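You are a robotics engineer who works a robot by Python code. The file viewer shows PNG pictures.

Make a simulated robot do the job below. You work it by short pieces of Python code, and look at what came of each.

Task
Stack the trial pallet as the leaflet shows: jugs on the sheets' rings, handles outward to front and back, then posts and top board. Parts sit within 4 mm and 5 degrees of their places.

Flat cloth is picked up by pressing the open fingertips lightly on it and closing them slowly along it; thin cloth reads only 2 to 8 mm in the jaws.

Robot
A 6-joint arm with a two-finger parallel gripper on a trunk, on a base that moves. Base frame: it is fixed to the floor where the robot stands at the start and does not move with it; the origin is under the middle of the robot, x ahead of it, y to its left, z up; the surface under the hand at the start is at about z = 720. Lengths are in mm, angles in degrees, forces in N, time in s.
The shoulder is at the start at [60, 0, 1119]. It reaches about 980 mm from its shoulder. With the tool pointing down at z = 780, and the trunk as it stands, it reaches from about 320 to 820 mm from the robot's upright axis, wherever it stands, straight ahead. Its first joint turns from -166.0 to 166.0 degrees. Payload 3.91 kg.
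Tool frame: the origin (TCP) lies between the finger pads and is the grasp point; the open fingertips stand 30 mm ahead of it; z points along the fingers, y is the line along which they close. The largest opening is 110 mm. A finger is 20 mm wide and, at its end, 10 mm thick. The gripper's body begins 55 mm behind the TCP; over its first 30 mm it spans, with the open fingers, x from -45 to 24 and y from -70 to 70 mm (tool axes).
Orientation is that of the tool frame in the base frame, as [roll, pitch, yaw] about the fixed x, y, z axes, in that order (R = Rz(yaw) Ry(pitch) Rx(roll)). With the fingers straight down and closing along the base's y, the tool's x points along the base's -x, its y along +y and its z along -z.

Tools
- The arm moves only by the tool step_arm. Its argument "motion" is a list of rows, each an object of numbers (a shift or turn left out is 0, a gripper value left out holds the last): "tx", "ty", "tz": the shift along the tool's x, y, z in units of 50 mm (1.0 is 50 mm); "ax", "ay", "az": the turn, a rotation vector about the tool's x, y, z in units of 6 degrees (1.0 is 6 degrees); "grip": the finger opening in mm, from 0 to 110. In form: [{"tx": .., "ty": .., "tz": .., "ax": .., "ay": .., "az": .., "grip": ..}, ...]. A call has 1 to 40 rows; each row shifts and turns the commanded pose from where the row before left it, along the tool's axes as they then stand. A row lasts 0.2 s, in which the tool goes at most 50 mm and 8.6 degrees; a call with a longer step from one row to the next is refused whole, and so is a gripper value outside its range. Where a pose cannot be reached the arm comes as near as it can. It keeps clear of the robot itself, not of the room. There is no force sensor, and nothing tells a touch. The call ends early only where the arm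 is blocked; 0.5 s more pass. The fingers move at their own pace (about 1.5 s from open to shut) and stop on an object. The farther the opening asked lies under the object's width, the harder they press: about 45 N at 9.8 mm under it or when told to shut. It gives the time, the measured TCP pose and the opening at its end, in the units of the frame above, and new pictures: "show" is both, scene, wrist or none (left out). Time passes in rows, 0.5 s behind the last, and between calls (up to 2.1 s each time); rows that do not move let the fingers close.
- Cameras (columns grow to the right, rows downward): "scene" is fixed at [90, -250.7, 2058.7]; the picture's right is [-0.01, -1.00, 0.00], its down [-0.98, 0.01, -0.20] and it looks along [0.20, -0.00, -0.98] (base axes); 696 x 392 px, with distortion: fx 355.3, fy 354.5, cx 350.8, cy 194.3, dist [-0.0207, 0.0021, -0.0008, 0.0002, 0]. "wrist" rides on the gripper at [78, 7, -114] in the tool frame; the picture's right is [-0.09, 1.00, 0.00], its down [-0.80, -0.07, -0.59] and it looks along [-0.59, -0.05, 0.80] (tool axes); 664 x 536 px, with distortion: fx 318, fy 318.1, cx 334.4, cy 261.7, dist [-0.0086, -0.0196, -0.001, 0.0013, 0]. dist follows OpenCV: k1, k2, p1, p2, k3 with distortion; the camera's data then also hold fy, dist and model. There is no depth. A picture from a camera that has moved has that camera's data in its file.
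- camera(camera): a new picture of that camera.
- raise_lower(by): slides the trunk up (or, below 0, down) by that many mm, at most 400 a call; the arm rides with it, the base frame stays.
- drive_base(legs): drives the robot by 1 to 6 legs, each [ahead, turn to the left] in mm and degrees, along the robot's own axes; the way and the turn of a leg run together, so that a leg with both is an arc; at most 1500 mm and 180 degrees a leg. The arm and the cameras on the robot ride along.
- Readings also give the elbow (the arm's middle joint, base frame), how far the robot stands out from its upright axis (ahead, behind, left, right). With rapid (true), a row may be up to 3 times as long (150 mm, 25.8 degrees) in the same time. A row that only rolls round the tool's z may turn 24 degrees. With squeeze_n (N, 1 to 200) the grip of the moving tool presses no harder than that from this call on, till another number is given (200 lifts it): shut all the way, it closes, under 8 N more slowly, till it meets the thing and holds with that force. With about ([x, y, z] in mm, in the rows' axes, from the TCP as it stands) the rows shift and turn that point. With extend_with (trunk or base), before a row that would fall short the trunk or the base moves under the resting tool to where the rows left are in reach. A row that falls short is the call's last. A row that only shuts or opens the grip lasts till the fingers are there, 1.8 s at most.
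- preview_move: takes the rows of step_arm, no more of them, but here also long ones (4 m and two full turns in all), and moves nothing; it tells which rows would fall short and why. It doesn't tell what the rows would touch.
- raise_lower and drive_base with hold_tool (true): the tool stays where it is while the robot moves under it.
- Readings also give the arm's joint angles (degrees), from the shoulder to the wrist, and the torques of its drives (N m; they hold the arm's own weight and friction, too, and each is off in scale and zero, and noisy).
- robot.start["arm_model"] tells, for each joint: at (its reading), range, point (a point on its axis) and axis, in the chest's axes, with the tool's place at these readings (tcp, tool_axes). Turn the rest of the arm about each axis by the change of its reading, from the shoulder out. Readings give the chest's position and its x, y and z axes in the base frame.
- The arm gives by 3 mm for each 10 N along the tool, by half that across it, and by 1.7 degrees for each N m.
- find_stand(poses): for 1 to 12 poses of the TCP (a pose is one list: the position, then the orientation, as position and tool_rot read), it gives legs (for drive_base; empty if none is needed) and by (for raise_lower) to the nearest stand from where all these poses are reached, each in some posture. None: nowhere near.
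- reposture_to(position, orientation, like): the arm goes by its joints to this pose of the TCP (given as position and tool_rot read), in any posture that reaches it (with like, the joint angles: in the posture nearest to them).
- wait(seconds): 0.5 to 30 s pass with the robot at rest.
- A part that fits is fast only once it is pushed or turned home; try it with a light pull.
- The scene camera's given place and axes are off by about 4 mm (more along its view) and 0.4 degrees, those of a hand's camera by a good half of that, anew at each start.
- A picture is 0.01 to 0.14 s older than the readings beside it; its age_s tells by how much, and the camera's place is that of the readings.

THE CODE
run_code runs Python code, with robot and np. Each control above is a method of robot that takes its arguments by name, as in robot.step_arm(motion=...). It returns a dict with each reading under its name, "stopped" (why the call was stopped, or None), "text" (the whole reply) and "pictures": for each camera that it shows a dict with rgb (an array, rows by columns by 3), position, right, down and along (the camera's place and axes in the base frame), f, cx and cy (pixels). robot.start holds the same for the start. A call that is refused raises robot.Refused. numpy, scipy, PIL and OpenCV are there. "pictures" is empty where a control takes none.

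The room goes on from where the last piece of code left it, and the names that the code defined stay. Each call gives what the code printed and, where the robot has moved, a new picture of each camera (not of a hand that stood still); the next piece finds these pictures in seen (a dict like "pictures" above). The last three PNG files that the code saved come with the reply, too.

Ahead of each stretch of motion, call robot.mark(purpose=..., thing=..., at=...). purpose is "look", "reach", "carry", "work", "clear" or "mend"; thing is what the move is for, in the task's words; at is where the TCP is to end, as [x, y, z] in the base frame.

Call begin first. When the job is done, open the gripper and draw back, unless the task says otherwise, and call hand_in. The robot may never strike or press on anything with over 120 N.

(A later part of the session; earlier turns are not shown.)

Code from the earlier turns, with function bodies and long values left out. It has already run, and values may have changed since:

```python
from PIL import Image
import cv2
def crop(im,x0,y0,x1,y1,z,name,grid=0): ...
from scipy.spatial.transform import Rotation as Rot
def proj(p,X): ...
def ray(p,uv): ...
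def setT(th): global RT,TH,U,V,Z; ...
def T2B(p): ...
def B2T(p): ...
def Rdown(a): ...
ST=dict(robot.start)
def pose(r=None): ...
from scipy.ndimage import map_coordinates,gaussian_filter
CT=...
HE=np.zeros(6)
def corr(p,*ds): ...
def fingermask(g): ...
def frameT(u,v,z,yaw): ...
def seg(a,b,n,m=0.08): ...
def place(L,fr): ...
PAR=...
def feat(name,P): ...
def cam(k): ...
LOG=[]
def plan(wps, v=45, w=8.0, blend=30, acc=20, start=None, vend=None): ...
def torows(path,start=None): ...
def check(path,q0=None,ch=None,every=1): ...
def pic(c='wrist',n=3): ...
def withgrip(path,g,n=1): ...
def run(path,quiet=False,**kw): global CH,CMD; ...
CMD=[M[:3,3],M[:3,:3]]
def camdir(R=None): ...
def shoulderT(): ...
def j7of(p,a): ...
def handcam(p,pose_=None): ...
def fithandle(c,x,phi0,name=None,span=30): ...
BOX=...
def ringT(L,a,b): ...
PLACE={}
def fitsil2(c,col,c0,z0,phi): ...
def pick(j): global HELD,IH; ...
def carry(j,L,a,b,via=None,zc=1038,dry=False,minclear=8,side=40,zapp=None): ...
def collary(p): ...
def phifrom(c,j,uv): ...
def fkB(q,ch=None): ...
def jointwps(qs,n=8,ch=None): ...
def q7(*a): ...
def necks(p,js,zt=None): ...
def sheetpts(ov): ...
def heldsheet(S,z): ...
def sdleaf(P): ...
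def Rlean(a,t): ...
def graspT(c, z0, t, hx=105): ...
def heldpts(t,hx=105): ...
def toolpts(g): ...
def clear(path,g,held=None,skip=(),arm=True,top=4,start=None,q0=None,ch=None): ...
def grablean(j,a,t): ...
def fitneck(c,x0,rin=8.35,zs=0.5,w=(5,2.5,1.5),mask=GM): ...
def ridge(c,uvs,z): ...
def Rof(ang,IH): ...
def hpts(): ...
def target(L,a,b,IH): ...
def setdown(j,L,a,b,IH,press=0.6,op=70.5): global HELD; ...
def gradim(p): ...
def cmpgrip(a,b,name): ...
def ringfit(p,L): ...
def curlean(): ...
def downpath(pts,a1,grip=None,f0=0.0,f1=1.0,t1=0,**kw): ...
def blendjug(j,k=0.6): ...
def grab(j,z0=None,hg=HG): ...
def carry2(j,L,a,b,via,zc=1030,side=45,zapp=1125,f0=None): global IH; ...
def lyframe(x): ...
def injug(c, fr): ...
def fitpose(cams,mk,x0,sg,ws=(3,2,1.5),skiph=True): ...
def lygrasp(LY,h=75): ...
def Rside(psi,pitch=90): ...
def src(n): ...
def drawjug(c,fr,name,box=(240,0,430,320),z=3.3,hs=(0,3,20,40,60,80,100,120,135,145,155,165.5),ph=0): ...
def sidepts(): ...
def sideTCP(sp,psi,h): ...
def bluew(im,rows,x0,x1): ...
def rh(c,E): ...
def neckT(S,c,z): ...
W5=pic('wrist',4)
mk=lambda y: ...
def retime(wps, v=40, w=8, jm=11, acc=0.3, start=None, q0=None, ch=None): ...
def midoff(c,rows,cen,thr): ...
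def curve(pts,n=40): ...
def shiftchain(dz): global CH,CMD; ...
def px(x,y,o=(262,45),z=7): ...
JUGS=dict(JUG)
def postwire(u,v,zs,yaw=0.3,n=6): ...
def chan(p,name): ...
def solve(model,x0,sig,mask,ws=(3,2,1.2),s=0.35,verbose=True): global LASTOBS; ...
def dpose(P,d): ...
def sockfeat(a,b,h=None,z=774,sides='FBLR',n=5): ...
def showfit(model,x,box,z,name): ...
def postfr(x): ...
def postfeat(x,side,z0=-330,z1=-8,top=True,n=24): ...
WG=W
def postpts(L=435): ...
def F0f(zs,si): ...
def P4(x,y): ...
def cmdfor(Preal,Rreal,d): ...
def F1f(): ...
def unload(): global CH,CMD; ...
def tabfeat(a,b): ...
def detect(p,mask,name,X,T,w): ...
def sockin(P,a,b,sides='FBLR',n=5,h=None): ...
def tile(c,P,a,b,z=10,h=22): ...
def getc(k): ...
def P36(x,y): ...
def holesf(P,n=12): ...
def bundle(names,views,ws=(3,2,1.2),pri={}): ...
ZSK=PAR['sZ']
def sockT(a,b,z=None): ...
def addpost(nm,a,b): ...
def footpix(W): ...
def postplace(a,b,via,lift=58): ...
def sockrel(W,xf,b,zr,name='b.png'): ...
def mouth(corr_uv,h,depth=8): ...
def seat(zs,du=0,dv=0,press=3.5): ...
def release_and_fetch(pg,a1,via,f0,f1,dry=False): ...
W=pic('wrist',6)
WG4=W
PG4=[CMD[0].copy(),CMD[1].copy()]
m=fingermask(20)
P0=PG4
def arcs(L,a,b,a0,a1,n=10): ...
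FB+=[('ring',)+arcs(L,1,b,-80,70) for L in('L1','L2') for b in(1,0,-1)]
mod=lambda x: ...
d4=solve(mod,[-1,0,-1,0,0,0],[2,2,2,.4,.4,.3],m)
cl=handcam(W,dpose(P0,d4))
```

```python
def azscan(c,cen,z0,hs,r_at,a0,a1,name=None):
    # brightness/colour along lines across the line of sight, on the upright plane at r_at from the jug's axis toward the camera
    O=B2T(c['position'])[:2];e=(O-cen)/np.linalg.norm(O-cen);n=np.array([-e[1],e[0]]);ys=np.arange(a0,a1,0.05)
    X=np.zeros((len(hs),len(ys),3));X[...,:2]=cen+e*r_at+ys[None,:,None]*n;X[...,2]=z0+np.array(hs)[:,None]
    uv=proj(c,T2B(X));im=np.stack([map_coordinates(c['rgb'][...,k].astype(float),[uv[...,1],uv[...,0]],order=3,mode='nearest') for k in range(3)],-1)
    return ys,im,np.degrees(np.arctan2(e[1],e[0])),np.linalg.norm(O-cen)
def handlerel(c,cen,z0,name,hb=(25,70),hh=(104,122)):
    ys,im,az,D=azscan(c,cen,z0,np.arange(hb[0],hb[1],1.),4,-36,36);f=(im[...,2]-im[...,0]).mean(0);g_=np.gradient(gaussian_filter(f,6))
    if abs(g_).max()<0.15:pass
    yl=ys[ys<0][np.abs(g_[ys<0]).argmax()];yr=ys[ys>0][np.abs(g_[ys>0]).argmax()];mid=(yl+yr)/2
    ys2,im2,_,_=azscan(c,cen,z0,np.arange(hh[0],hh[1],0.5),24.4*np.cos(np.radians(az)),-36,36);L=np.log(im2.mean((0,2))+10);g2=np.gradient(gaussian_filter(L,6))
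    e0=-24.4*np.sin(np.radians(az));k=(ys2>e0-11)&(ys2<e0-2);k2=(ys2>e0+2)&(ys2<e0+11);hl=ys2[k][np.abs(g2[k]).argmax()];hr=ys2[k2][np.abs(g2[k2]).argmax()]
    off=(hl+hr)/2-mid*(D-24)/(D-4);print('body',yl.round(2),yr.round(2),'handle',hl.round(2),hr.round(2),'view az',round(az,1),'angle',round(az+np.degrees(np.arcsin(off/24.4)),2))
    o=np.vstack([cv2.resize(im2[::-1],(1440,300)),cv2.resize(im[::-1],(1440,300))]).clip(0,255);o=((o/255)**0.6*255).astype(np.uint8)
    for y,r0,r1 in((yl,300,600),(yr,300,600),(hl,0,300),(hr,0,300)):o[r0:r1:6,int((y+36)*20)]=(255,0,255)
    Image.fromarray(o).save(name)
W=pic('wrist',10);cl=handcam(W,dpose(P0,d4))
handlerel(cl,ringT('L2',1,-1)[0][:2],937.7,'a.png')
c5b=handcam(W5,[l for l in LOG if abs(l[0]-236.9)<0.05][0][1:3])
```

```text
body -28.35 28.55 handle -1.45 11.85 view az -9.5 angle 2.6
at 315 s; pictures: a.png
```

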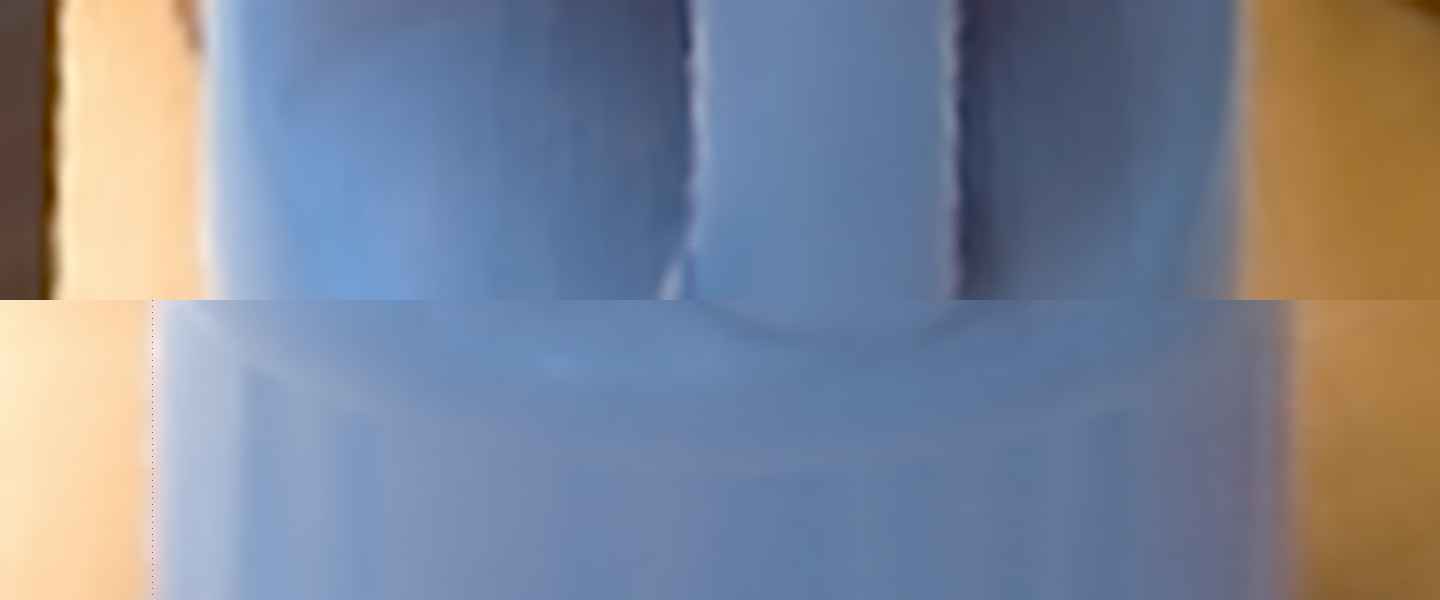

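```python
BOX.pop('post4');FOOT=np.array([-2.8,-0.5,363.6]);DSYS=np.array([-0.3,0.2,-0.6,0.22,-0.12,0.0])
postplace(-1,-1,[(630,-110,1216),(565,-183,1208),(430,-186,1192)])
W=pic('wrist',8);xf,md=footpix(W);e=sockrel(W,xf,-1,B2T(pose()[0])[2]-1.2,'a.png')
```

```text
check True rows 18 min [ 103.    1.   67.   -0.   57. -131.] max [ 131.   35.  121.    0.   81. -103.] end [ 131.    2.  121.    0.   57. -131.] maxstep [3. 4. 6. 0. 3. 3.] 0.0
clear [(14.1, 'held', 'stack', 14.0), (18.1, 'fing', 'stack', 15.0), (26.8, 'held', 'rack', 0.5), (42.9, 'held', 'post3', 0.5), (43.0, 'fing', 'post3', 0.5), (59.8, 'held', 'stand', 3.5)]
every row is in reach
  rows 18 t 318.8 TCP [ 376.74 -163.55 1146.2 ] read-cmd [-0.23 -0.97 -0.42] [-0.12  0.22  0.01] grip 19.2 q [ 131    2  121    0   57 -131] cz 1122.6
x [-2.29 -0.23 -1.14  0.8 ] sd [0.26 0.16 0.49 0.33] [('red', 55, 0.07), ('red', 7, 0.05)]
x [-0.68 -0.54 16.03] sd [0.3  0.23 0.23] [('drk-', 8, 0.13), ('drk+', 8, 0.13), ('lum-', 8, 0.13)]
foot - socket (table axes) [-0.33  1.6   0.01] height 9.6
at 319 s; pictures: scene, wrist, a.png
```

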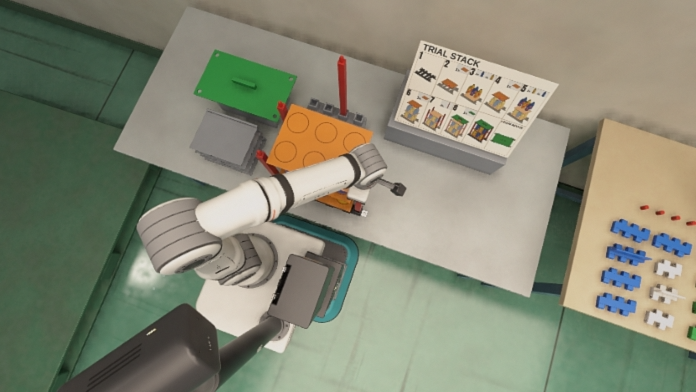

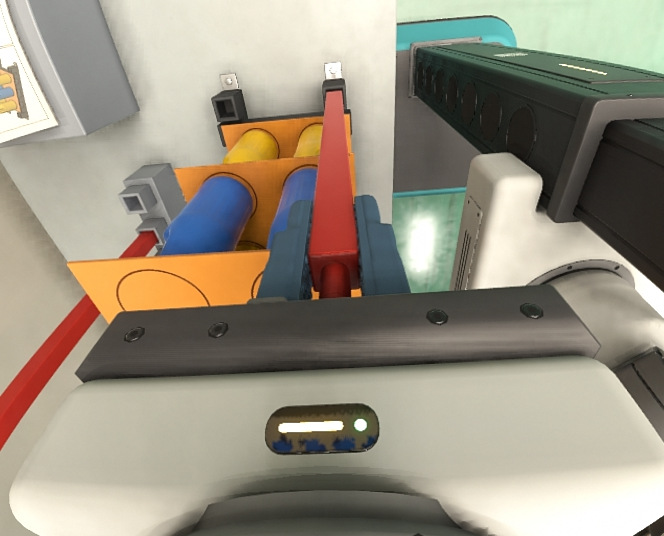

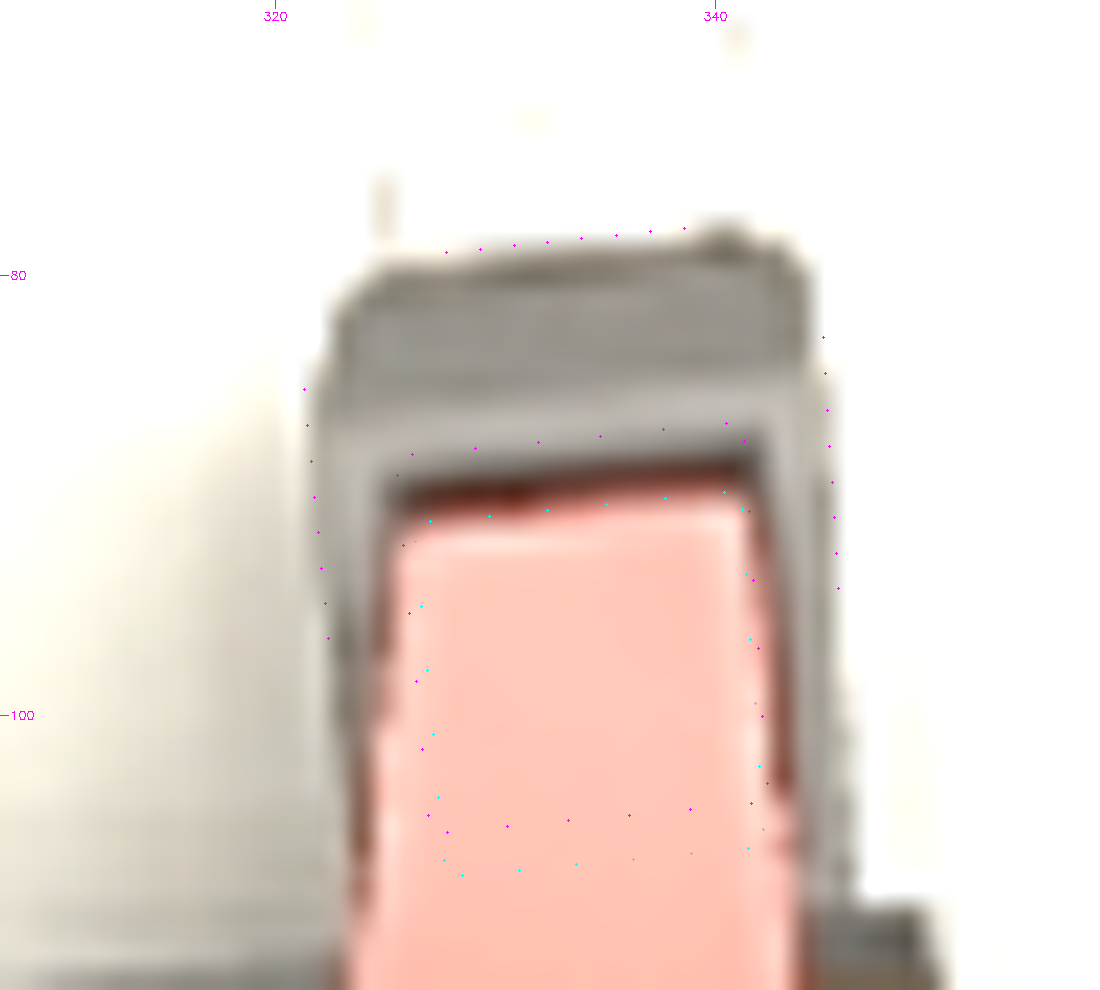

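```python
hb=mouth([0.3,-0.5],9.6);W=pic('wrist',6);e=sockrel(W,xf,-1,B2T(pose()[0])[2]-1.2,'a.png')
assert hb<2.5
seat(1093.6)
```

```text
check True rows 4 min [ 131.    2.  121.    0.   54. -131.] max [ 131.    3.  123.    0.   57. -131.] end [ 131.    3.  123.    0.   54. -131.] maxstep [0. 0. 1. 0. 1. 0.] 0.0
  rows 4 t 319.9 TCP [ 377.84 -162.19 1130.  ] read-cmd [0.56 1.06 0.98] [-0.11  0.2   0.01] grip 19.2 q [ 131    3  122    0   54 -131] cz 1122.6
torque change [-0.44 -0.07  0.07  0.41 -0.09 -0.09  0.03] held back 1.4
x [-1.01  0.29 16.04] sd [0.28 0.22 0.22] [('drk-', 8, 0.14), ('drk+', 8, 0.12), ('lum-', 8, 0.06)]
foot - socket (table axes) [0.51 1.28 0.  ] height -6.6
check True rows 6 min [ 131.    3.  123.    0.   48. -131.] max [ 131.    7.  126.    0.   54. -131.] end [ 131.    7.  126.    0.   48. -131.] maxstep [0. 1. 1. 0. 2. 0.] 0.0
  rows 6 t 321.3 TCP [ 379.78 -164.56 1123.8 ] read-cmd [ 2.39 -1.5  33.7 ] [-0.48 -0.34  0.  ] grip 19.5 q [ 131    4  123    0   53 -131] cz 1121.8
STOPPED time_s: 321.3
position: [299.1, -286.1, 1123.8]
tool_rot: [-179.6, -0.3, -109.9]
grip_width: 19.5
joint angles: [131.0, 3.8, 0.0, 122.8, 0.1, 53.0, -131.1]
joint torques: [0.24, -11.04, 0.15, -8.04, 0.08, -0.21, -0.15]
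elbow: [141.9, -6.9, 1516.0]
joints allow a turn about the tool's z of: [300.0, -40.0]
trunk travel left (down, up): [-549.0, 61.0]
robot x, y, heading: [92.7, -4.0, 70.1]
stands out: [260.0, 295.0, 263.0, 348.0]
chest position: [90.9, -5.9, 1121.8]
chest axes: [[0.3411, 0.94, 0.0], [-0.94, 0.3411, -0.0001], [-0.0001, 0.0, 1.0]]
stopped in row 6: the arm was blocked; the commanded pose is now the measured one
Traceback (most recent call last):
  File "code160", line 4, in <module>
    seat(1093.6)
    ~~~~^^^^^^^^
  File "code155", line 5, in seat
    run(path);print('torque change',np.array(ST['joint torques'])-tq0,'z read',B2T(pose()[0])[2]);unload()
    ~~~^^^^^^
  File "code26", line 10, in run
    print('STOPPED',r['text']);resetchain();raise RuntimeError('stopped')
                                            ^^^^^^^^^^^^^^^^^^^^^^^^^^^^^
RuntimeError: stopped
at 321 s; pictures: scene, wrist, a.png
```

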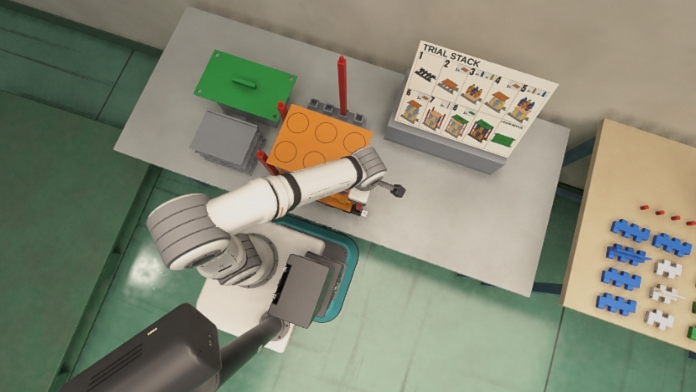

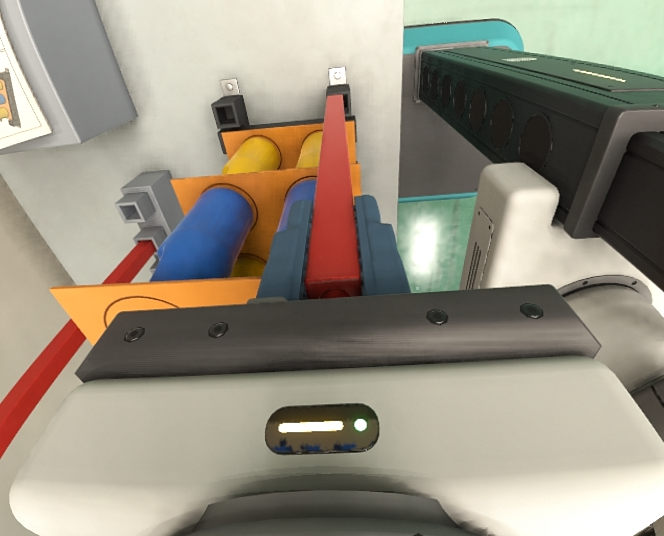

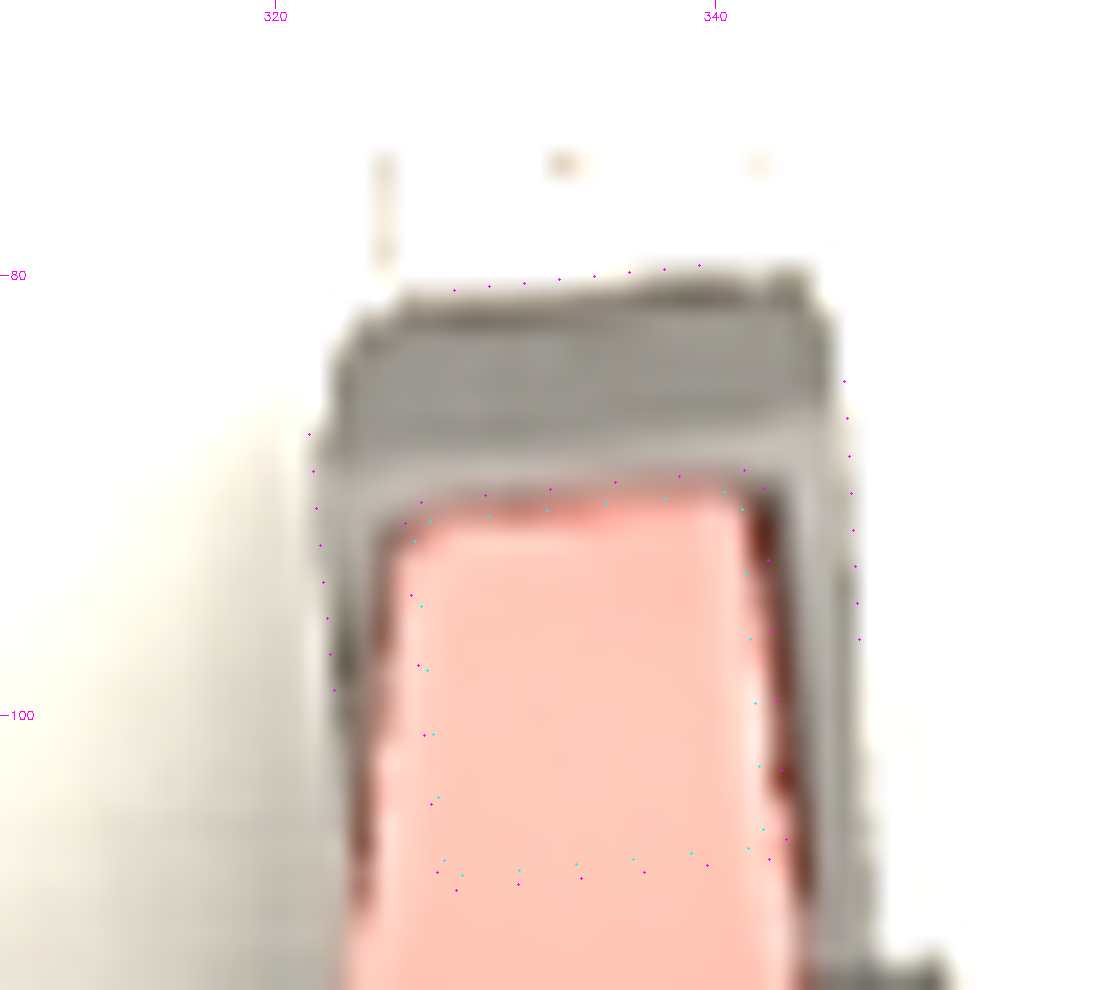

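```python
W=pic('wrist',10);ct=dict(corr(CT,HE));ct['rgb']=W['rgb'];PLEN=363.0
def heldpost(W,z0,name=None):
    ct=dict(corr(CT,HE));ct['rgb']=W['rgb']
    def md(x): # foot x,y ; top x,y ; shoulder z
        X1=[seg([x[0]+10,x[1]+s_*10,x[4]+PLEN],[x[2]+10,x[3]+s_*10,x[4]],70,0.012) for s_ in(1,-1)]
        return ct,[('red',np.vstack([a for a,b in X1]),np.vstack([b for a,b in X1])),('red',)+seg([x[0]+10,x[1]-10,x[4]+PLEN],[x[0]+10,x[1]+10,x[4]+PLEN],7,0.2),('red-',)+seg([x[2]+10,x[3]-10,x[4]],[x[2]+10,x[3]+10,x[4]],9,0.15)]
    x=solve(md,[-1,-0.3,-3.3,0,z0],[5,2,2,1,6],None,ws=(7,4,2,1.2))
    if name:showfit(md,x,(290,70,380,305),4.5,name)
    return x
xh=heldpost(W,-28.5,'a.png');print('at the grip',heldpost(WG4,-12))
g_=dict(W);g_['rgb']=(np.clip(W['rgb']/150.,0,1)**0.8*255).astype(np.uint8);crop(g_,312,70,362,115,22,'b.png',5)
S=pic('scene',5);heldsheet(S,1106.4);crop(S,250,90,400,230,7,'c.png');print(ST['joint torques'])
```

```text
x [ -3.11   0.68  -5.38  -0.1  -26.57] sd [0.27 0.13 0.4  0.07 0.5 ] [('red', 92, 0.08), ('red', 7, 0.09), ('red-', 9, 0.07)]
x [ -4.26  -0.54  -3.68   0.24 -12.86] sd [0.29 0.12 0.4  0.08 0.58] [('red', 140, 0.07), ('red', 7, 0.18), ('red-', 9, 0.07)]
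at the grip [ -4.26  -0.54  -3.68   0.24 -12.86]
hdu=453.22(0.30) hdv=-12.29(0.29) hdyaw=-0.40(0.21)
[('tmp', 'ringhd', 114, 0.11)]
[0.24, -11.04, 0.15, -8.04, 0.08, -0.21, -0.15]
at 321 s; pictures: a.png, b.png, c.png
```

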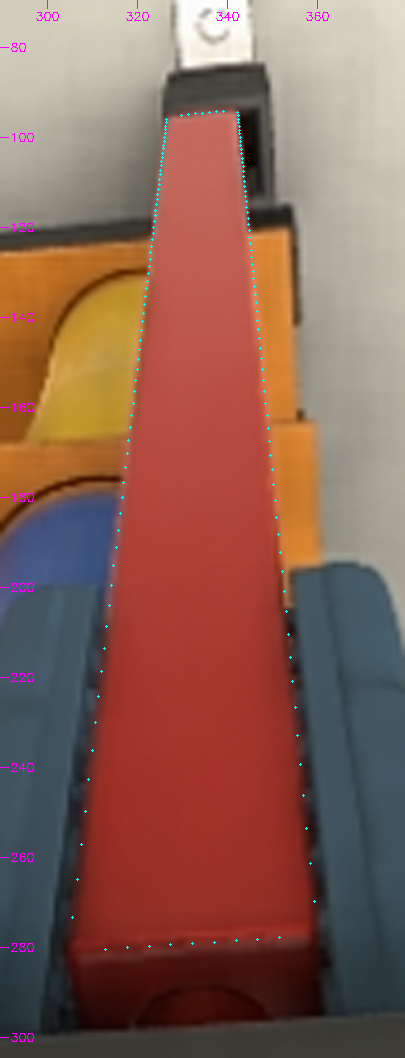

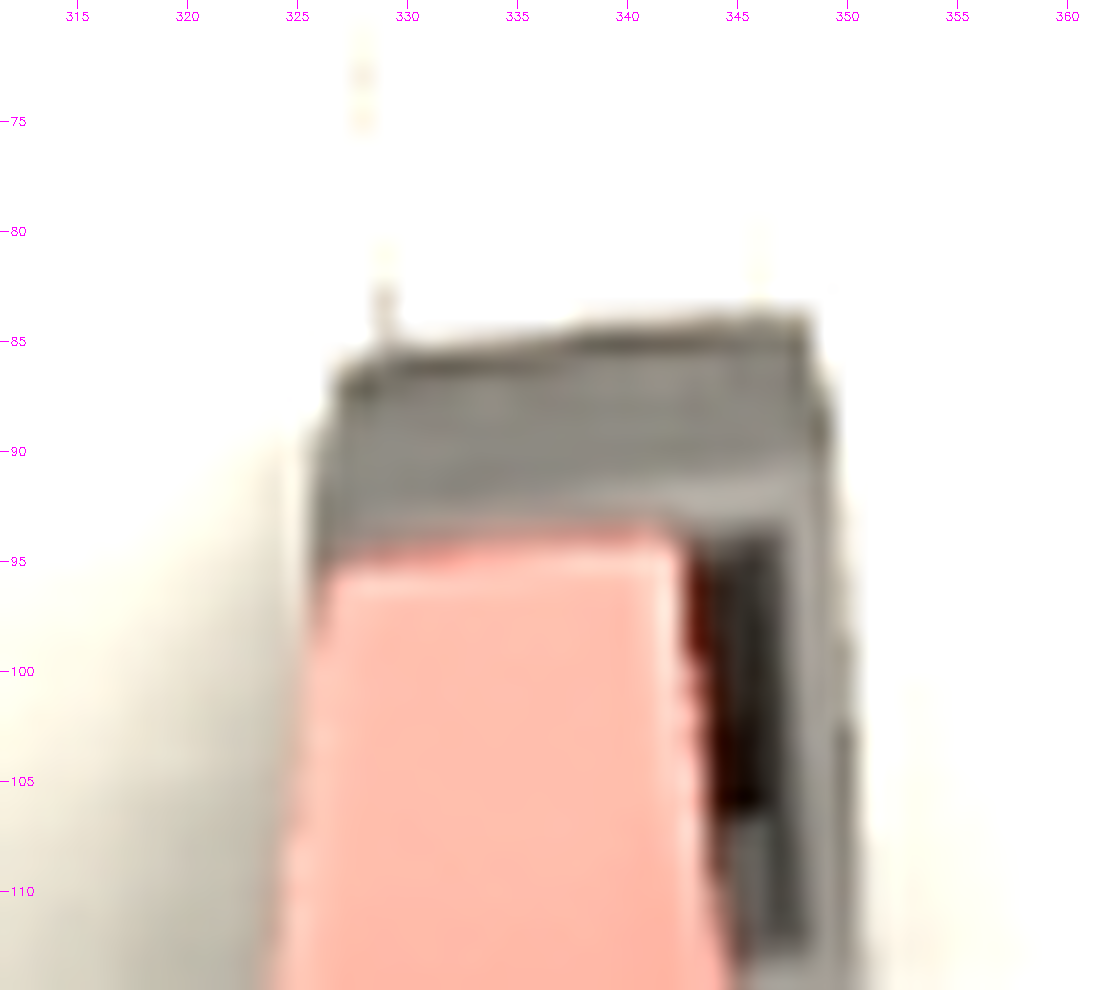

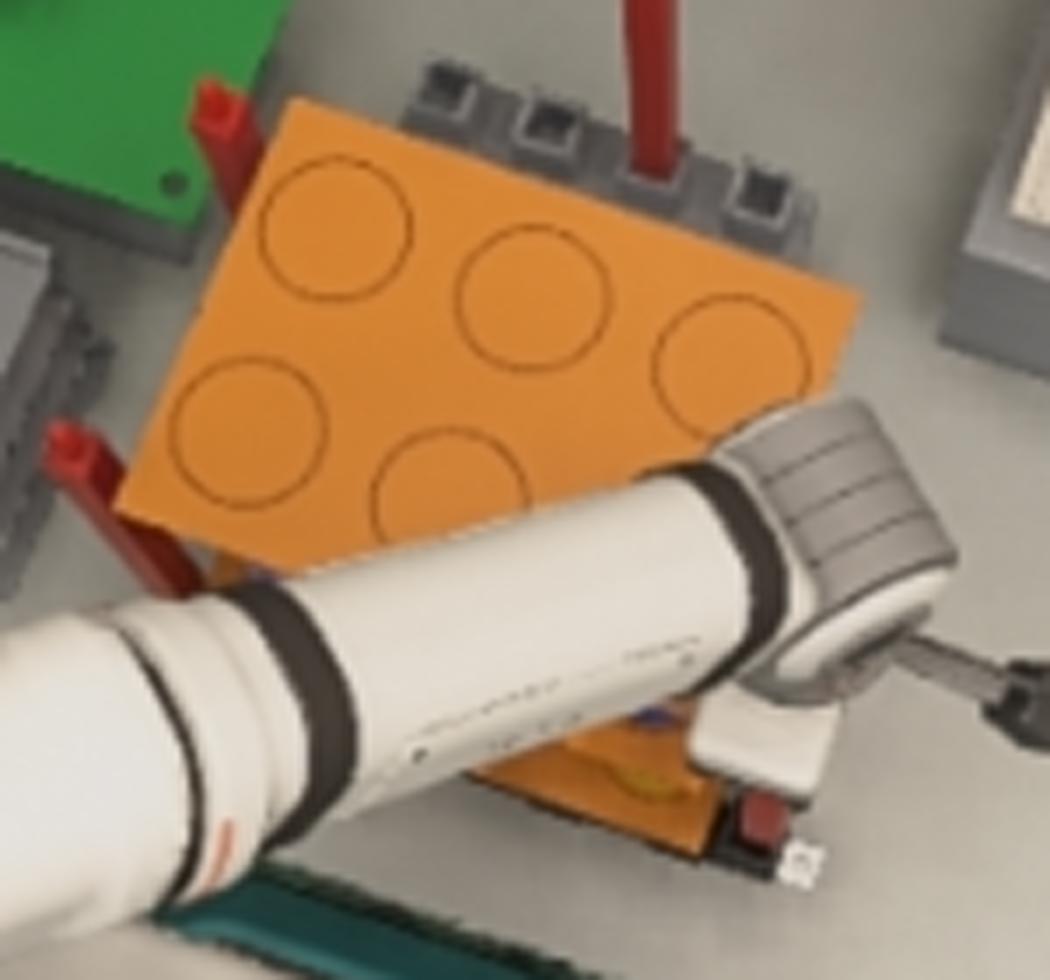

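```python
def ontool(uv,zt):
    D=ray(ct,np.array(uv,float));O=ct['position'];return O+D*((zt-O[2])/D[:,2])[:,None]
def lin(W):return (W['rgb'].astype(float).mean(-1)/255)**2.2
def prof(W,zt,x_,y_):
    X=np.stack(np.broadcast_arrays(x_[:,None],y_[None,:],zt+0*y_[None,:]),-1);uv=proj(ct,X);return map_coordinates(lin(W),[uv[...,1],uv[...,0]],order=3)
zt=B2T(pose()[0])[2]-0.6-ZSK
ys=np.arange(-20,26,1.0);xs=np.arange(-24,20,1.0)
np.set_printoptions(linewidth=220)
print('across, at x 0..4 ');print(np.c_[ys,prof(W,zt,np.arange(0,4.1,1),ys).mean(0)**(1/2.2)*255].round().astype(int).T)
print('along, at y 14..15');print(np.c_[xs,prof(W,zt,xs,np.arange(14,15.1,0.5)).mean(1)**(1/2.2)*255].round().astype(int).T)
print(xh,zt)
def toolortho(W,zt,name,xh=None,sock=None):
    xs=np.arange(32,-28,-1/16);ys=np.arange(-30,30,1/16);X=np.stack(np.broadcast_arrays(xs[:,None],ys[None,:],zt+0*ys[None,:]),-1);uv=proj(ct,X).astype(np.float32)
    o=cv2.remap(W['rgb'],uv[...,0],uv[...,1],cv2.INTER_CUBIC);o=(np.clip(o/190.,0,1)**0.8*255).astype(np.uint8)
    P=lambda x,y:(int((y+30)*16),int((32-x)*16))
    for k in range(-25,30,5):cv2.putText(o,str(k),P(30,k-0.7),0,0.5,(0,0,255),1);cv2.putText(o,str(k),P(k-0.3,-29.5),0,0.5,(0,0,255),1);cv2.line(o,P(29.5,k),P(28,k),(0,0,255));cv2.line(o,P(k,-27),P(k,-25.5),(0,0,255))
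    if xh is not None:cv2.rectangle(o,P(xh[0]+10,xh[1]-10),P(xh[0]-10,xh[1]+10),(0,255,255),1)
    if sock is not None:
        for h in (11.4,16):cv2.rectangle(o,P(sock[0]+h,sock[1]-h),P(sock[0]-h,sock[1]+h),(255,0,255),1)
    Image.fromarray(o).save(name)
toolortho(W,zt,'a.png',xh)
```

```text
across, at x 0..4 
[[                 -20                  -19                  -18                  -17                  -16                  -15                  -14                  -13                  -12                  -11
                   -10                   -9                   -8                   -7                   -6                   -5                   -4                   -3                   -2                   -1
                     0                    1                    2                    3                    4                    5                    6                    7                    8                    9
                    10                   11                   12                   13                   14                   15                   16                   17                   18                   19
                    20                   21                   22                   23                   24                   25]
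 [                 137                  134                  131                  128                  125                  122                  118                  120                  117                  101
                   115                  129                  132                  132                  132                  131                  130                  130                  131                  131
                   131                  131                  131                  132                  132                  133                  132                  131                  134                  140
                   135                   85 -9223372036854775808                   33                   30                   26                   30                   55                   84                   83
                    94                  132                  164                  170                  165                  164]]
along, at y 14..15
[[-24 -23 -22 -21 -20 -19 -18 -17 -16 -15 -14 -13 -12 -11 -10  -9  -8  -7  -6  -5  -4  -3  -2  -1   0   1   2   3   4   5   6   7   8   9  10  11  12  13  14  15  16  17  18  19]
 [ 41  61  86  89  74  54  42  41  42  42  43  42  38  26  11  17  16  13  15  17  17  16  15  15  17  18  21  27  43  72  92  91  76  68  68  69  67  67  64  54 105 191 238 243]]
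[ -3.11   0.68  -5.38  -0.1  -26.57] 350.7783874595872
at 321 s; pictures: a.png
```

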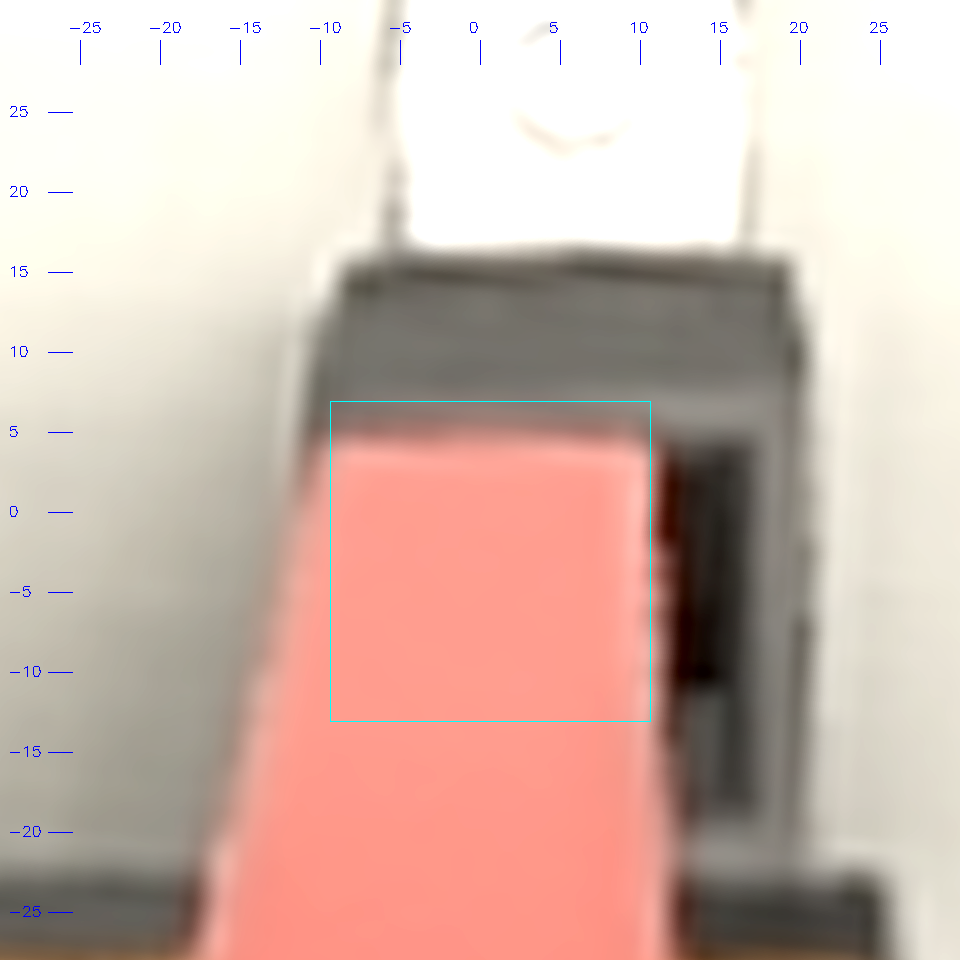

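```python
PLEN=368.;xh=heldpost(W,-26.5);m=fingermask(20);cv2.fillPoly(m,[np.array([[322,86],[346,85],[364,290],[302,290]],np.int32)],1)
def FR_():return [('ringL3',)+feat('ringL3',PAR),('edgeL1',)+feat('edgeL1:R',PAR),('edgeL2',)+feat('edgeL2:R',PAR),('drk+',)+sockin(PAR,1,-1)]+[('ring',)+arcs(L,1,-1,-170,-20) for L in('L1','L2')]
P0=[CMD[0].copy(),CMD[1].copy()];mod=lambda x:(handcam(W,dpose(P0,x)),FR_())
d=solve(mod,[-0.3,0.2,-0.6,-.22,.12,0],[1.5,1.5,1.5,.25,.25,.2],m);Pt,Rt=dpose(P0,d)
sk=B2T(Pt+Rt@np.array([-7.35,5.05,zt]));print('socket seen',sk,'model',sockT(-1,-1))
ft=np.r_[xh[:2],xh[4]+PLEN];tp_=np.r_[xh[2:4],xh[4]];ax=Rt@(ft-tp_);ax/=np.linalg.norm(ax);print('post lean',B2T(ax)*57.3,'foot',B2T(Pt+Rt@ft))
Rfix=Rot.from_rotvec(np.cross(ax,-Z)).as_matrix();Rr=Rfix@Rt;Rr=Rot.from_euler('z',-90+PAR['pyaw']-camdir(Rr),degrees=True).as_matrix()@Rr
Pr=T2B([sk[0],sk[1],ZSK+6])-Rr@ft;tp,tR=cmdfor(Pr,Rr,d);print('move',B2T(tp-CMD[0]))
robot.mark(purpose='mend',thing='post',at=T2B([sk[0],sk[1],1080]).tolist())
path=plan([(tp,tR)],v=4,acc=4);assert check(path)[0];run(path)
W=pic('wrist',10);ct['rgb']=W['rgb'];xh=heldpost(W,xh[4]);zt=B2T(pose()[0])[2]-0.6-ZSK;toolortho(W,zt,'a.png',xh,xh);print('foot height',zt-xh[4]-PLEN)
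```

```text
x [ -3.8    0.62  -5.28  -0.09 -26.69] sd [0.26 0.12 0.41 0.08 0.51] [('red', 92, 0.07), ('red', 7, 0.08), ('red-', 9, 0.05)]
x [ 0.33  0.05 -0.93 -0.01 -0.01 -0.02] sd [0.83 0.78 1.16 0.1  0.12 0.14] [('edgeL1', 12, 0.04), ('edgeL2', 4, 0.06), ('drk+', 20, 0.17), ('ring', 8, 0.09), ('ring', 10, 0.14)]
socket seen [ 377.56 -159.06  772.03] model [ 377.15 -159.58  772.42]
post lean [  0.31  -0.54 -57.3 ] foot [ 381.94 -162.54  781.55]
move [-2.55  0.28 -3.16]
check True rows 2 min [ 131.    4.  123.    0.   53. -131.] max [ 131.    4.  123.    0.   53. -131.] end [ 131.    4.  123.    0.   53. -131.] maxstep [0. 0. 0. 0. 0. 0.] 0.0
  rows 2 t 321.9 TCP [ 377.52 -164.22 1119.4 ] read-cmd [ 0.29  0.06 -1.24] [ 0.16 -0.1  -0.01] grip 19.7 q [ 132    4  123    0   53 -132] cz 1122.6
x [ -3.71   0.59  -5.38  -0.05 -26.55] sd [0.26 0.12 0.42 0.08 0.52] [('red', 95, 0.08), ('red', 7, 0.1), ('red-', 9, 0.18)]
foot height 4.924401972309283
at 322 s; pictures: scene, wrist, a.png
```

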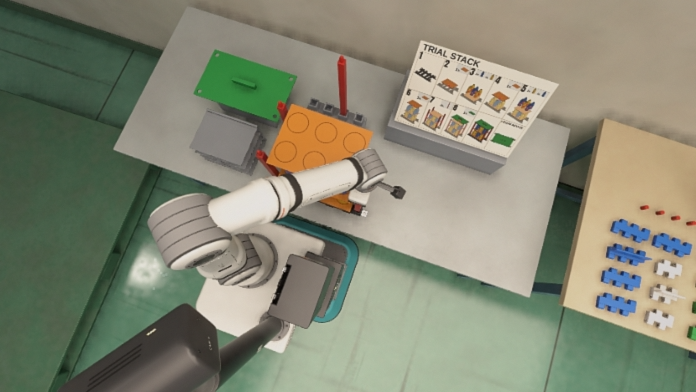

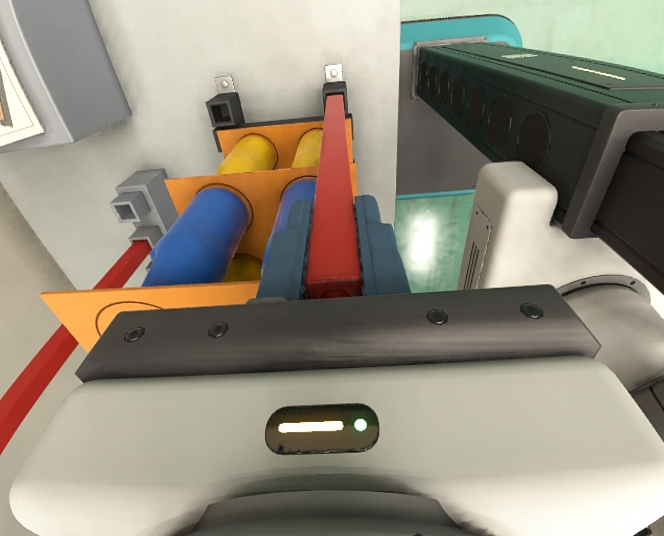

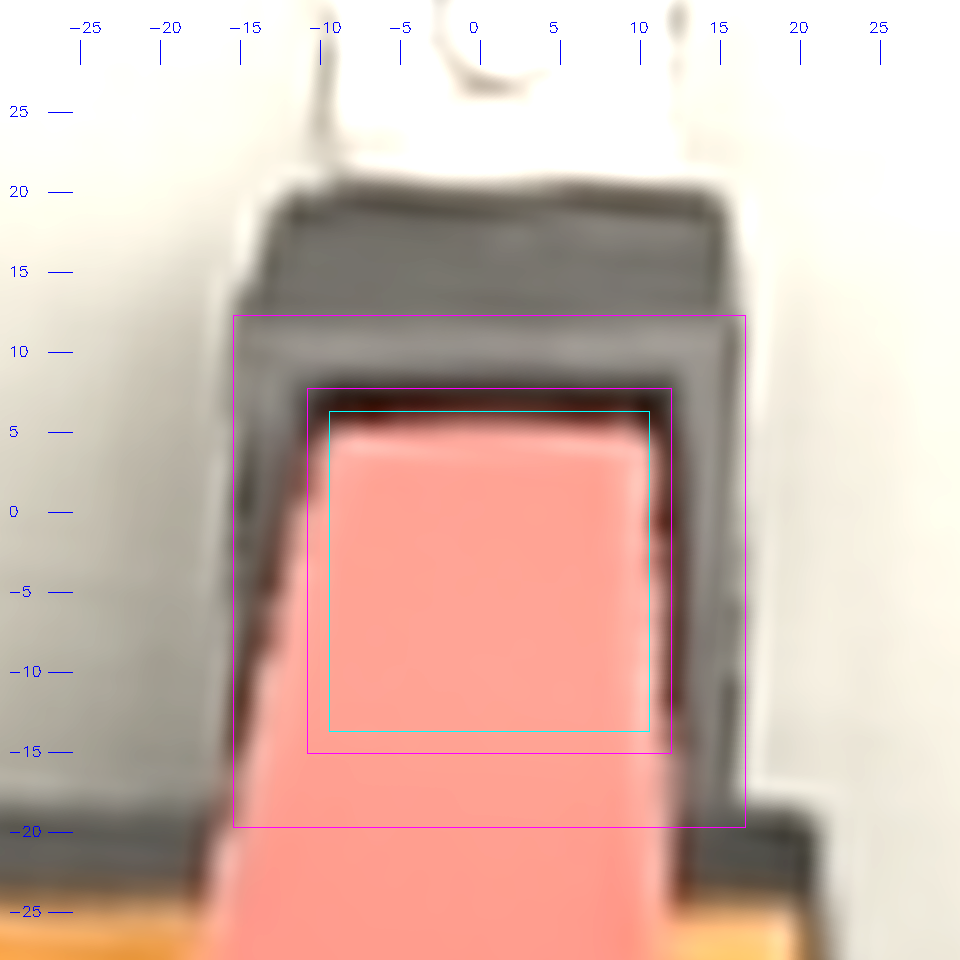

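```python
def probe(dz,duv=(0,0)):
    tq0=np.array(ST['joint torques']);z0=B2T(pose()[0])[2]
    path=plan([(CMD[0]+T2B([duv[0],duv[1],-min(3,dz/2)]),CMD[1]),(CMD[0]+T2B([duv[0],duv[1],-dz]),CMD[1])],v=6,acc=5,blend=0.5);run(path)
    dq=np.array(ST['joint torques'])-tq0;went=z0-B2T(pose()[0])[2];print('went down',round(went,1),'of',dz,'torque change',dq);return dz-went,dq[3]
hb,dq=probe(16);W=pic('wrist',6);ct['rgb']=W['rgb'];xh2=heldpost(W,xh[4]);zt=B2T(pose()[0])[2]-0.6-ZSK;toolortho(W,zt,'a.png',xh,xh)
```

```text
rows 4 t 323.0 TCP [ 376.08 -164.65 1103.8 ] read-cmd [-1.31 -0.4  -0.17] [-0.13 -0.05 -0.  ] grip 19.7 q [ 131    5  125    0   50 -132] cz 1122.7
went down 15.6 of 16 torque change [-0.16 -0.61 -0.02  0.23  0.04  0.   -0.02]
x [ -4.     0.55  -5.24  -0.03 -26.81] sd [0.26 0.12 0.42 0.08 0.52] [('red', 97, 0.06), ('red', 7, 0.03), ('red-', 9, 0.15)]
at 323 s; pictures: scene, wrist, a.png
```

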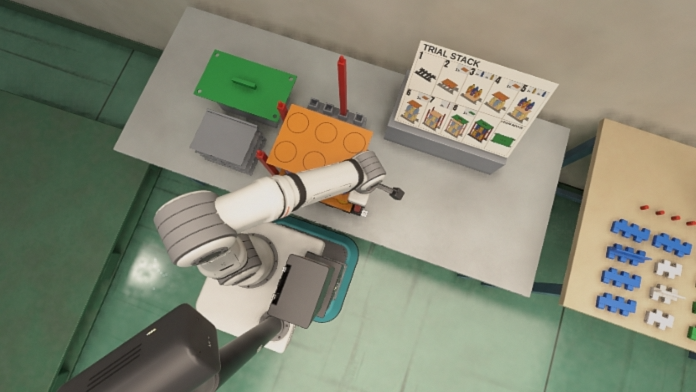

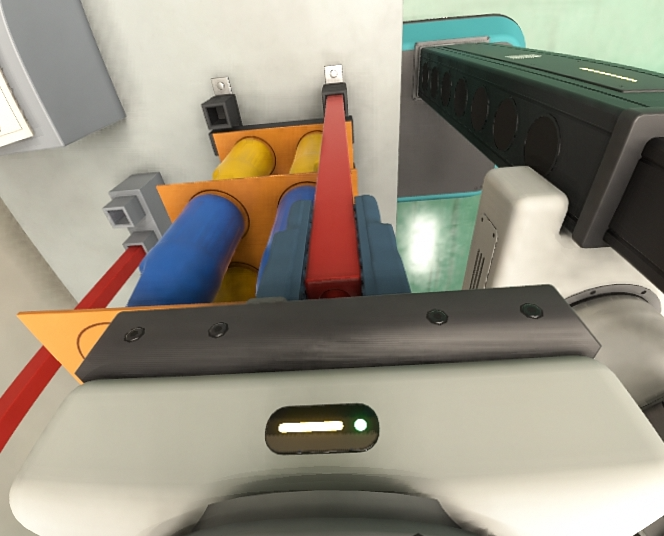

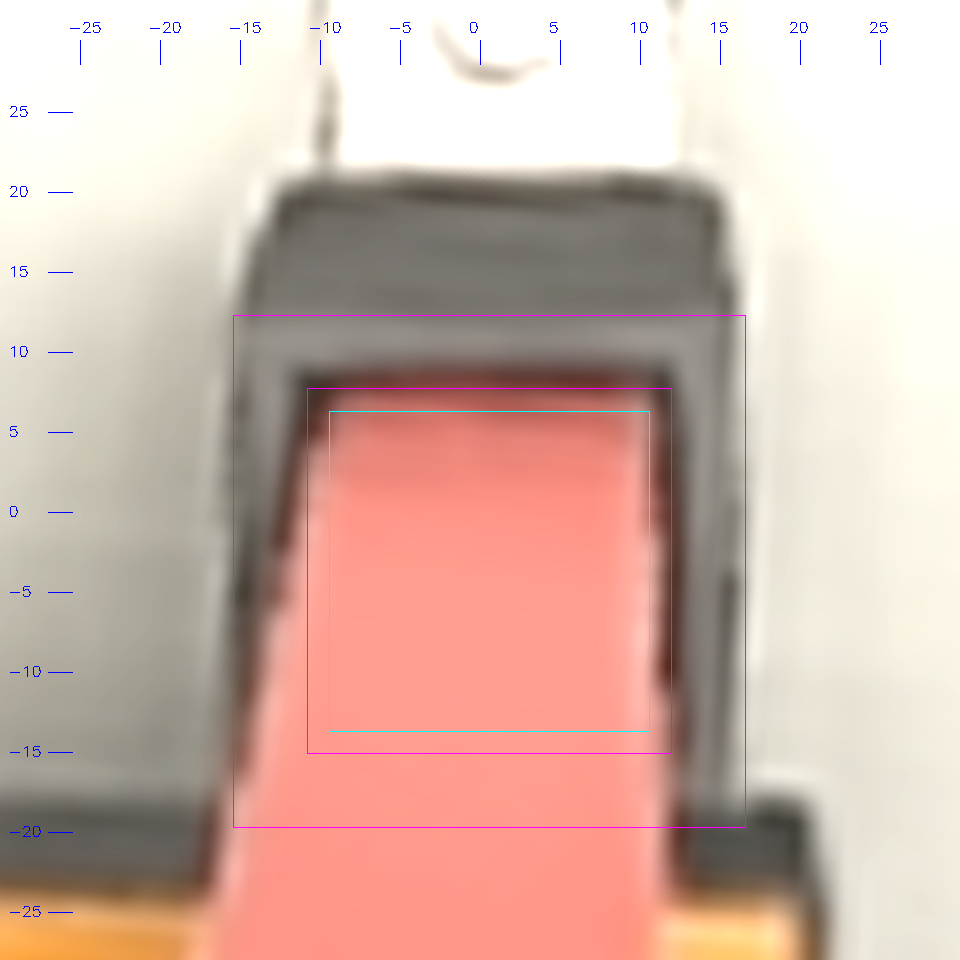

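```python
robot.mark(purpose='carry',thing='post',at=T2B([377.5,-164,1079]).tolist())
seat(1079.3,0.2,0.2);W=pic('wrist',6);ct['rgb']=W['rgb'];xh2=heldpost(W,xh[4]);print('shoulder z',B2T(pose()[0])[2]-xh2[4])
```

```text
check True rows 5 min [ 131.    6.  125.    0.   45. -132.] max [ 131.    8.  127.    0.   50. -132.] end [ 131.    8.  127.    0.   45. -132.] maxstep [0. 1. 1. 0. 1. 0.] 0.0
  rows 5 t 324.3 TCP [ 376.57 -163.08 1077.4 ] read-cmd [-0.52  1.13  1.6 ] [-0.18 -0.03 -0.  ] grip 19.7 q [ 131    8  126    0   46 -132] cz 1122.6
torque change [-0.03  3.75 -0.01  2.91  0.01  0.04 -0.03] z read 1077.4
x [ -8.36   0.47  -4.93  -0.   -27.19] sd [0.28 0.15 0.42 0.08 0.52] [('red', 103, 0.21), ('red', 7, 0.06), ('red-', 9, 0.23)]
shoulder z 1104.591824007462
at 324 s; pictures: scene, wrist
```

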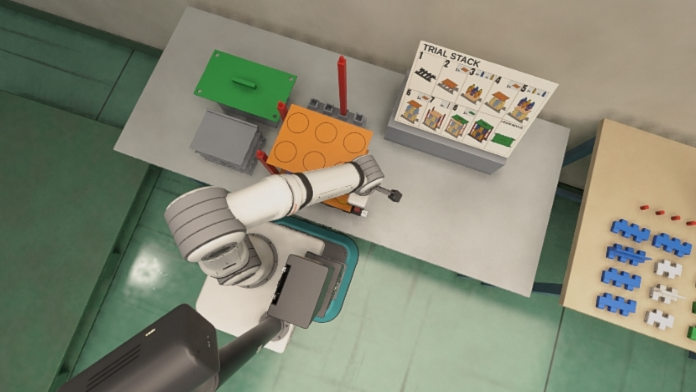

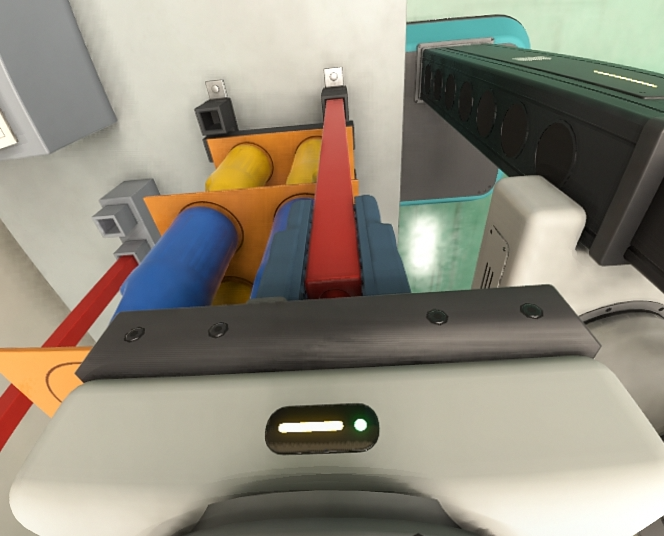

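```python
addpost('pFR',-1,-1)
release_and_fetch(np.array([695.0,11.5,1145.]),-89.65,[(480,-105,1220),(660,-5,1250)],0,0)
W=pic('wrist',6);ct['rgb']=W['rgb'];xg=heldpost(W,-12.5,'a.png');WG3=W;PG3=[CMD[0].copy(),CMD[1].copy()]
```

```text
check True rows 17 min [  97.    0.   66.   -0.   47. -132.] max [131.  33. 126.   0.  83. -97.] end [ 97.  33.  76.   0.  71. -97.] maxstep [5. 5. 8. 0. 6. 5.] 0.0
clear [(8.7, 'body', 'pFR', 0.5), (10.7, 'fing', 'post3', 13.5), (12.8, 'fing', 'pFR', 3.5), (15.0, 'body', 'post3', 17.0), (16.8, 'fing', 'stack', 0.5), (30.9, 'body', 'stack', 0.5)]
20 every row is in reach
  rows 2 t 325.2 TCP [ 376.53 -163.84 1078.  ] read-cmd [-0.55  0.37 -0.8 ] [0.52 0.17 0.1 ] grip 47.6 q [ 132    8  126    1   46 -132] cz 1122.3
  rows 18 t 330.6 TCP [ 695.91    9.85 1142.1 ] read-cmd [ 0.91 -1.65 -2.9 ] [-0.    0.3   0.05] grip 19.4 q [ 97  34  76   0  71 -97] cz 1122.4
x [ -4.06   0.02  -2.6    0.26 -16.7 ] sd [0.32 0.12 0.38 0.08 0.54] [('red', 140, 0.16), ('red', 7, 0.33), ('red-', 9, 0.07)]
at 331 s; pictures: scene, wrist, a.png
```

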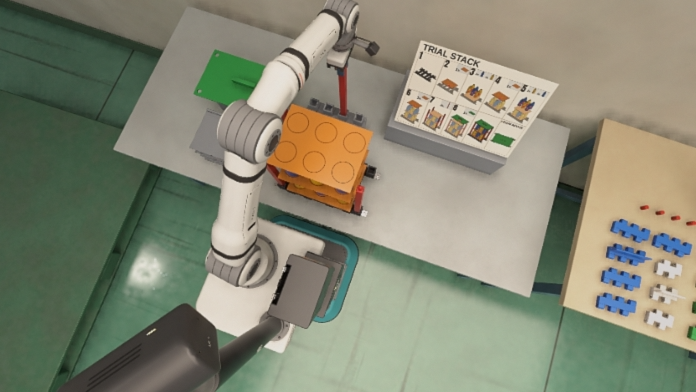

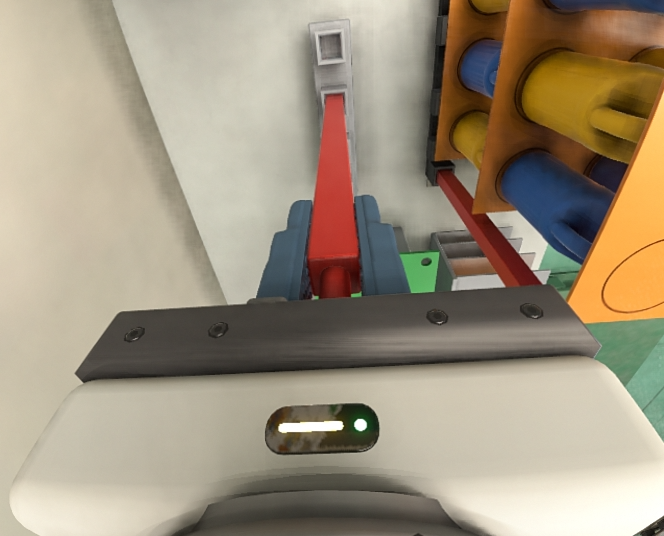

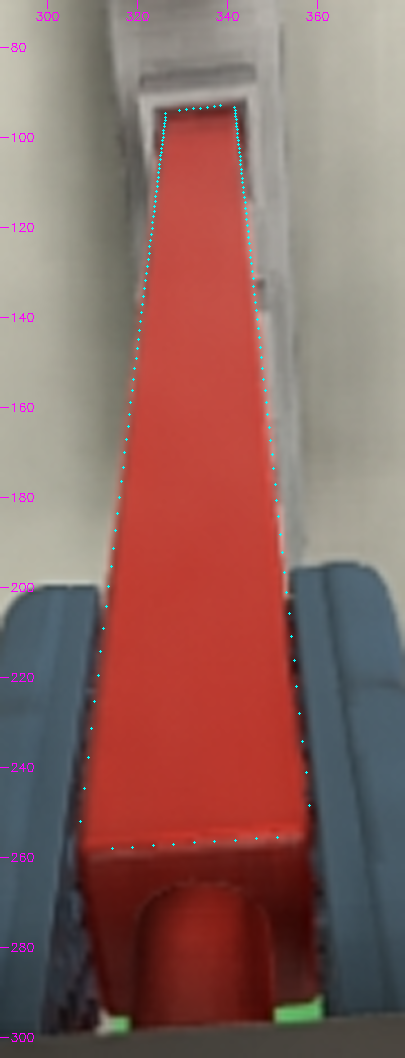

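```python
BOX.pop('post3');FOOT=np.array([-1.5,0.0,349.5]);DSYS=np.array([0.0,0.1,-0.6,0.1,-0.05,0.0])
postplace(1,-1,[(640,-80,1213),(580,-163,1195)],lift=58)
W=pic('wrist',10);ct['rgb']=W['rgb'];xh=heldpost(W,xg[4]);zt=B2T(pose()[0])[2]-0.6-ZSK;toolortho(W,zt,'a.png',xh,xh);print('foot height',zt-xh[4]-PLEN)
```

```text
check True rows 15 min [  97.   18.   69.   -0.   60. -119.] max [119.  33. 100.   0.  80. -97.] end [ 119.   19.  100.    0.   60. -119.] maxstep [3. 2. 6. 0. 4. 3.] 0.0
clear [(12.4, 'held', 'stack', 11.0), (13.0, 'fing', 'stack', 11.5), (23.9, 'held', 'rack', 0.5), (48.0, 'held', 'table', 12.0), (69.6, 'held', 'stand', 5.5), (80.5, 'body', 'stack', 12.0)]
every row is in reach
  rows 15 t 334.0 TCP [ 534.25 -159.88 1134.1 ] read-cmd [1.29 0.23 1.58] [-0.1   0.15  0.01] grip 0.1 q [ 119   20  100    0   61 -119] cz 1122.4
x [ -5.23   2.63  -4.15   0.99 -17.07] sd [4.27 1.09 1.52 0.28 6.  ] [('red', 13, 0.2)]
foot height 10.14381669148105
at 334 s; pictures: scene, wrist, a.png
```

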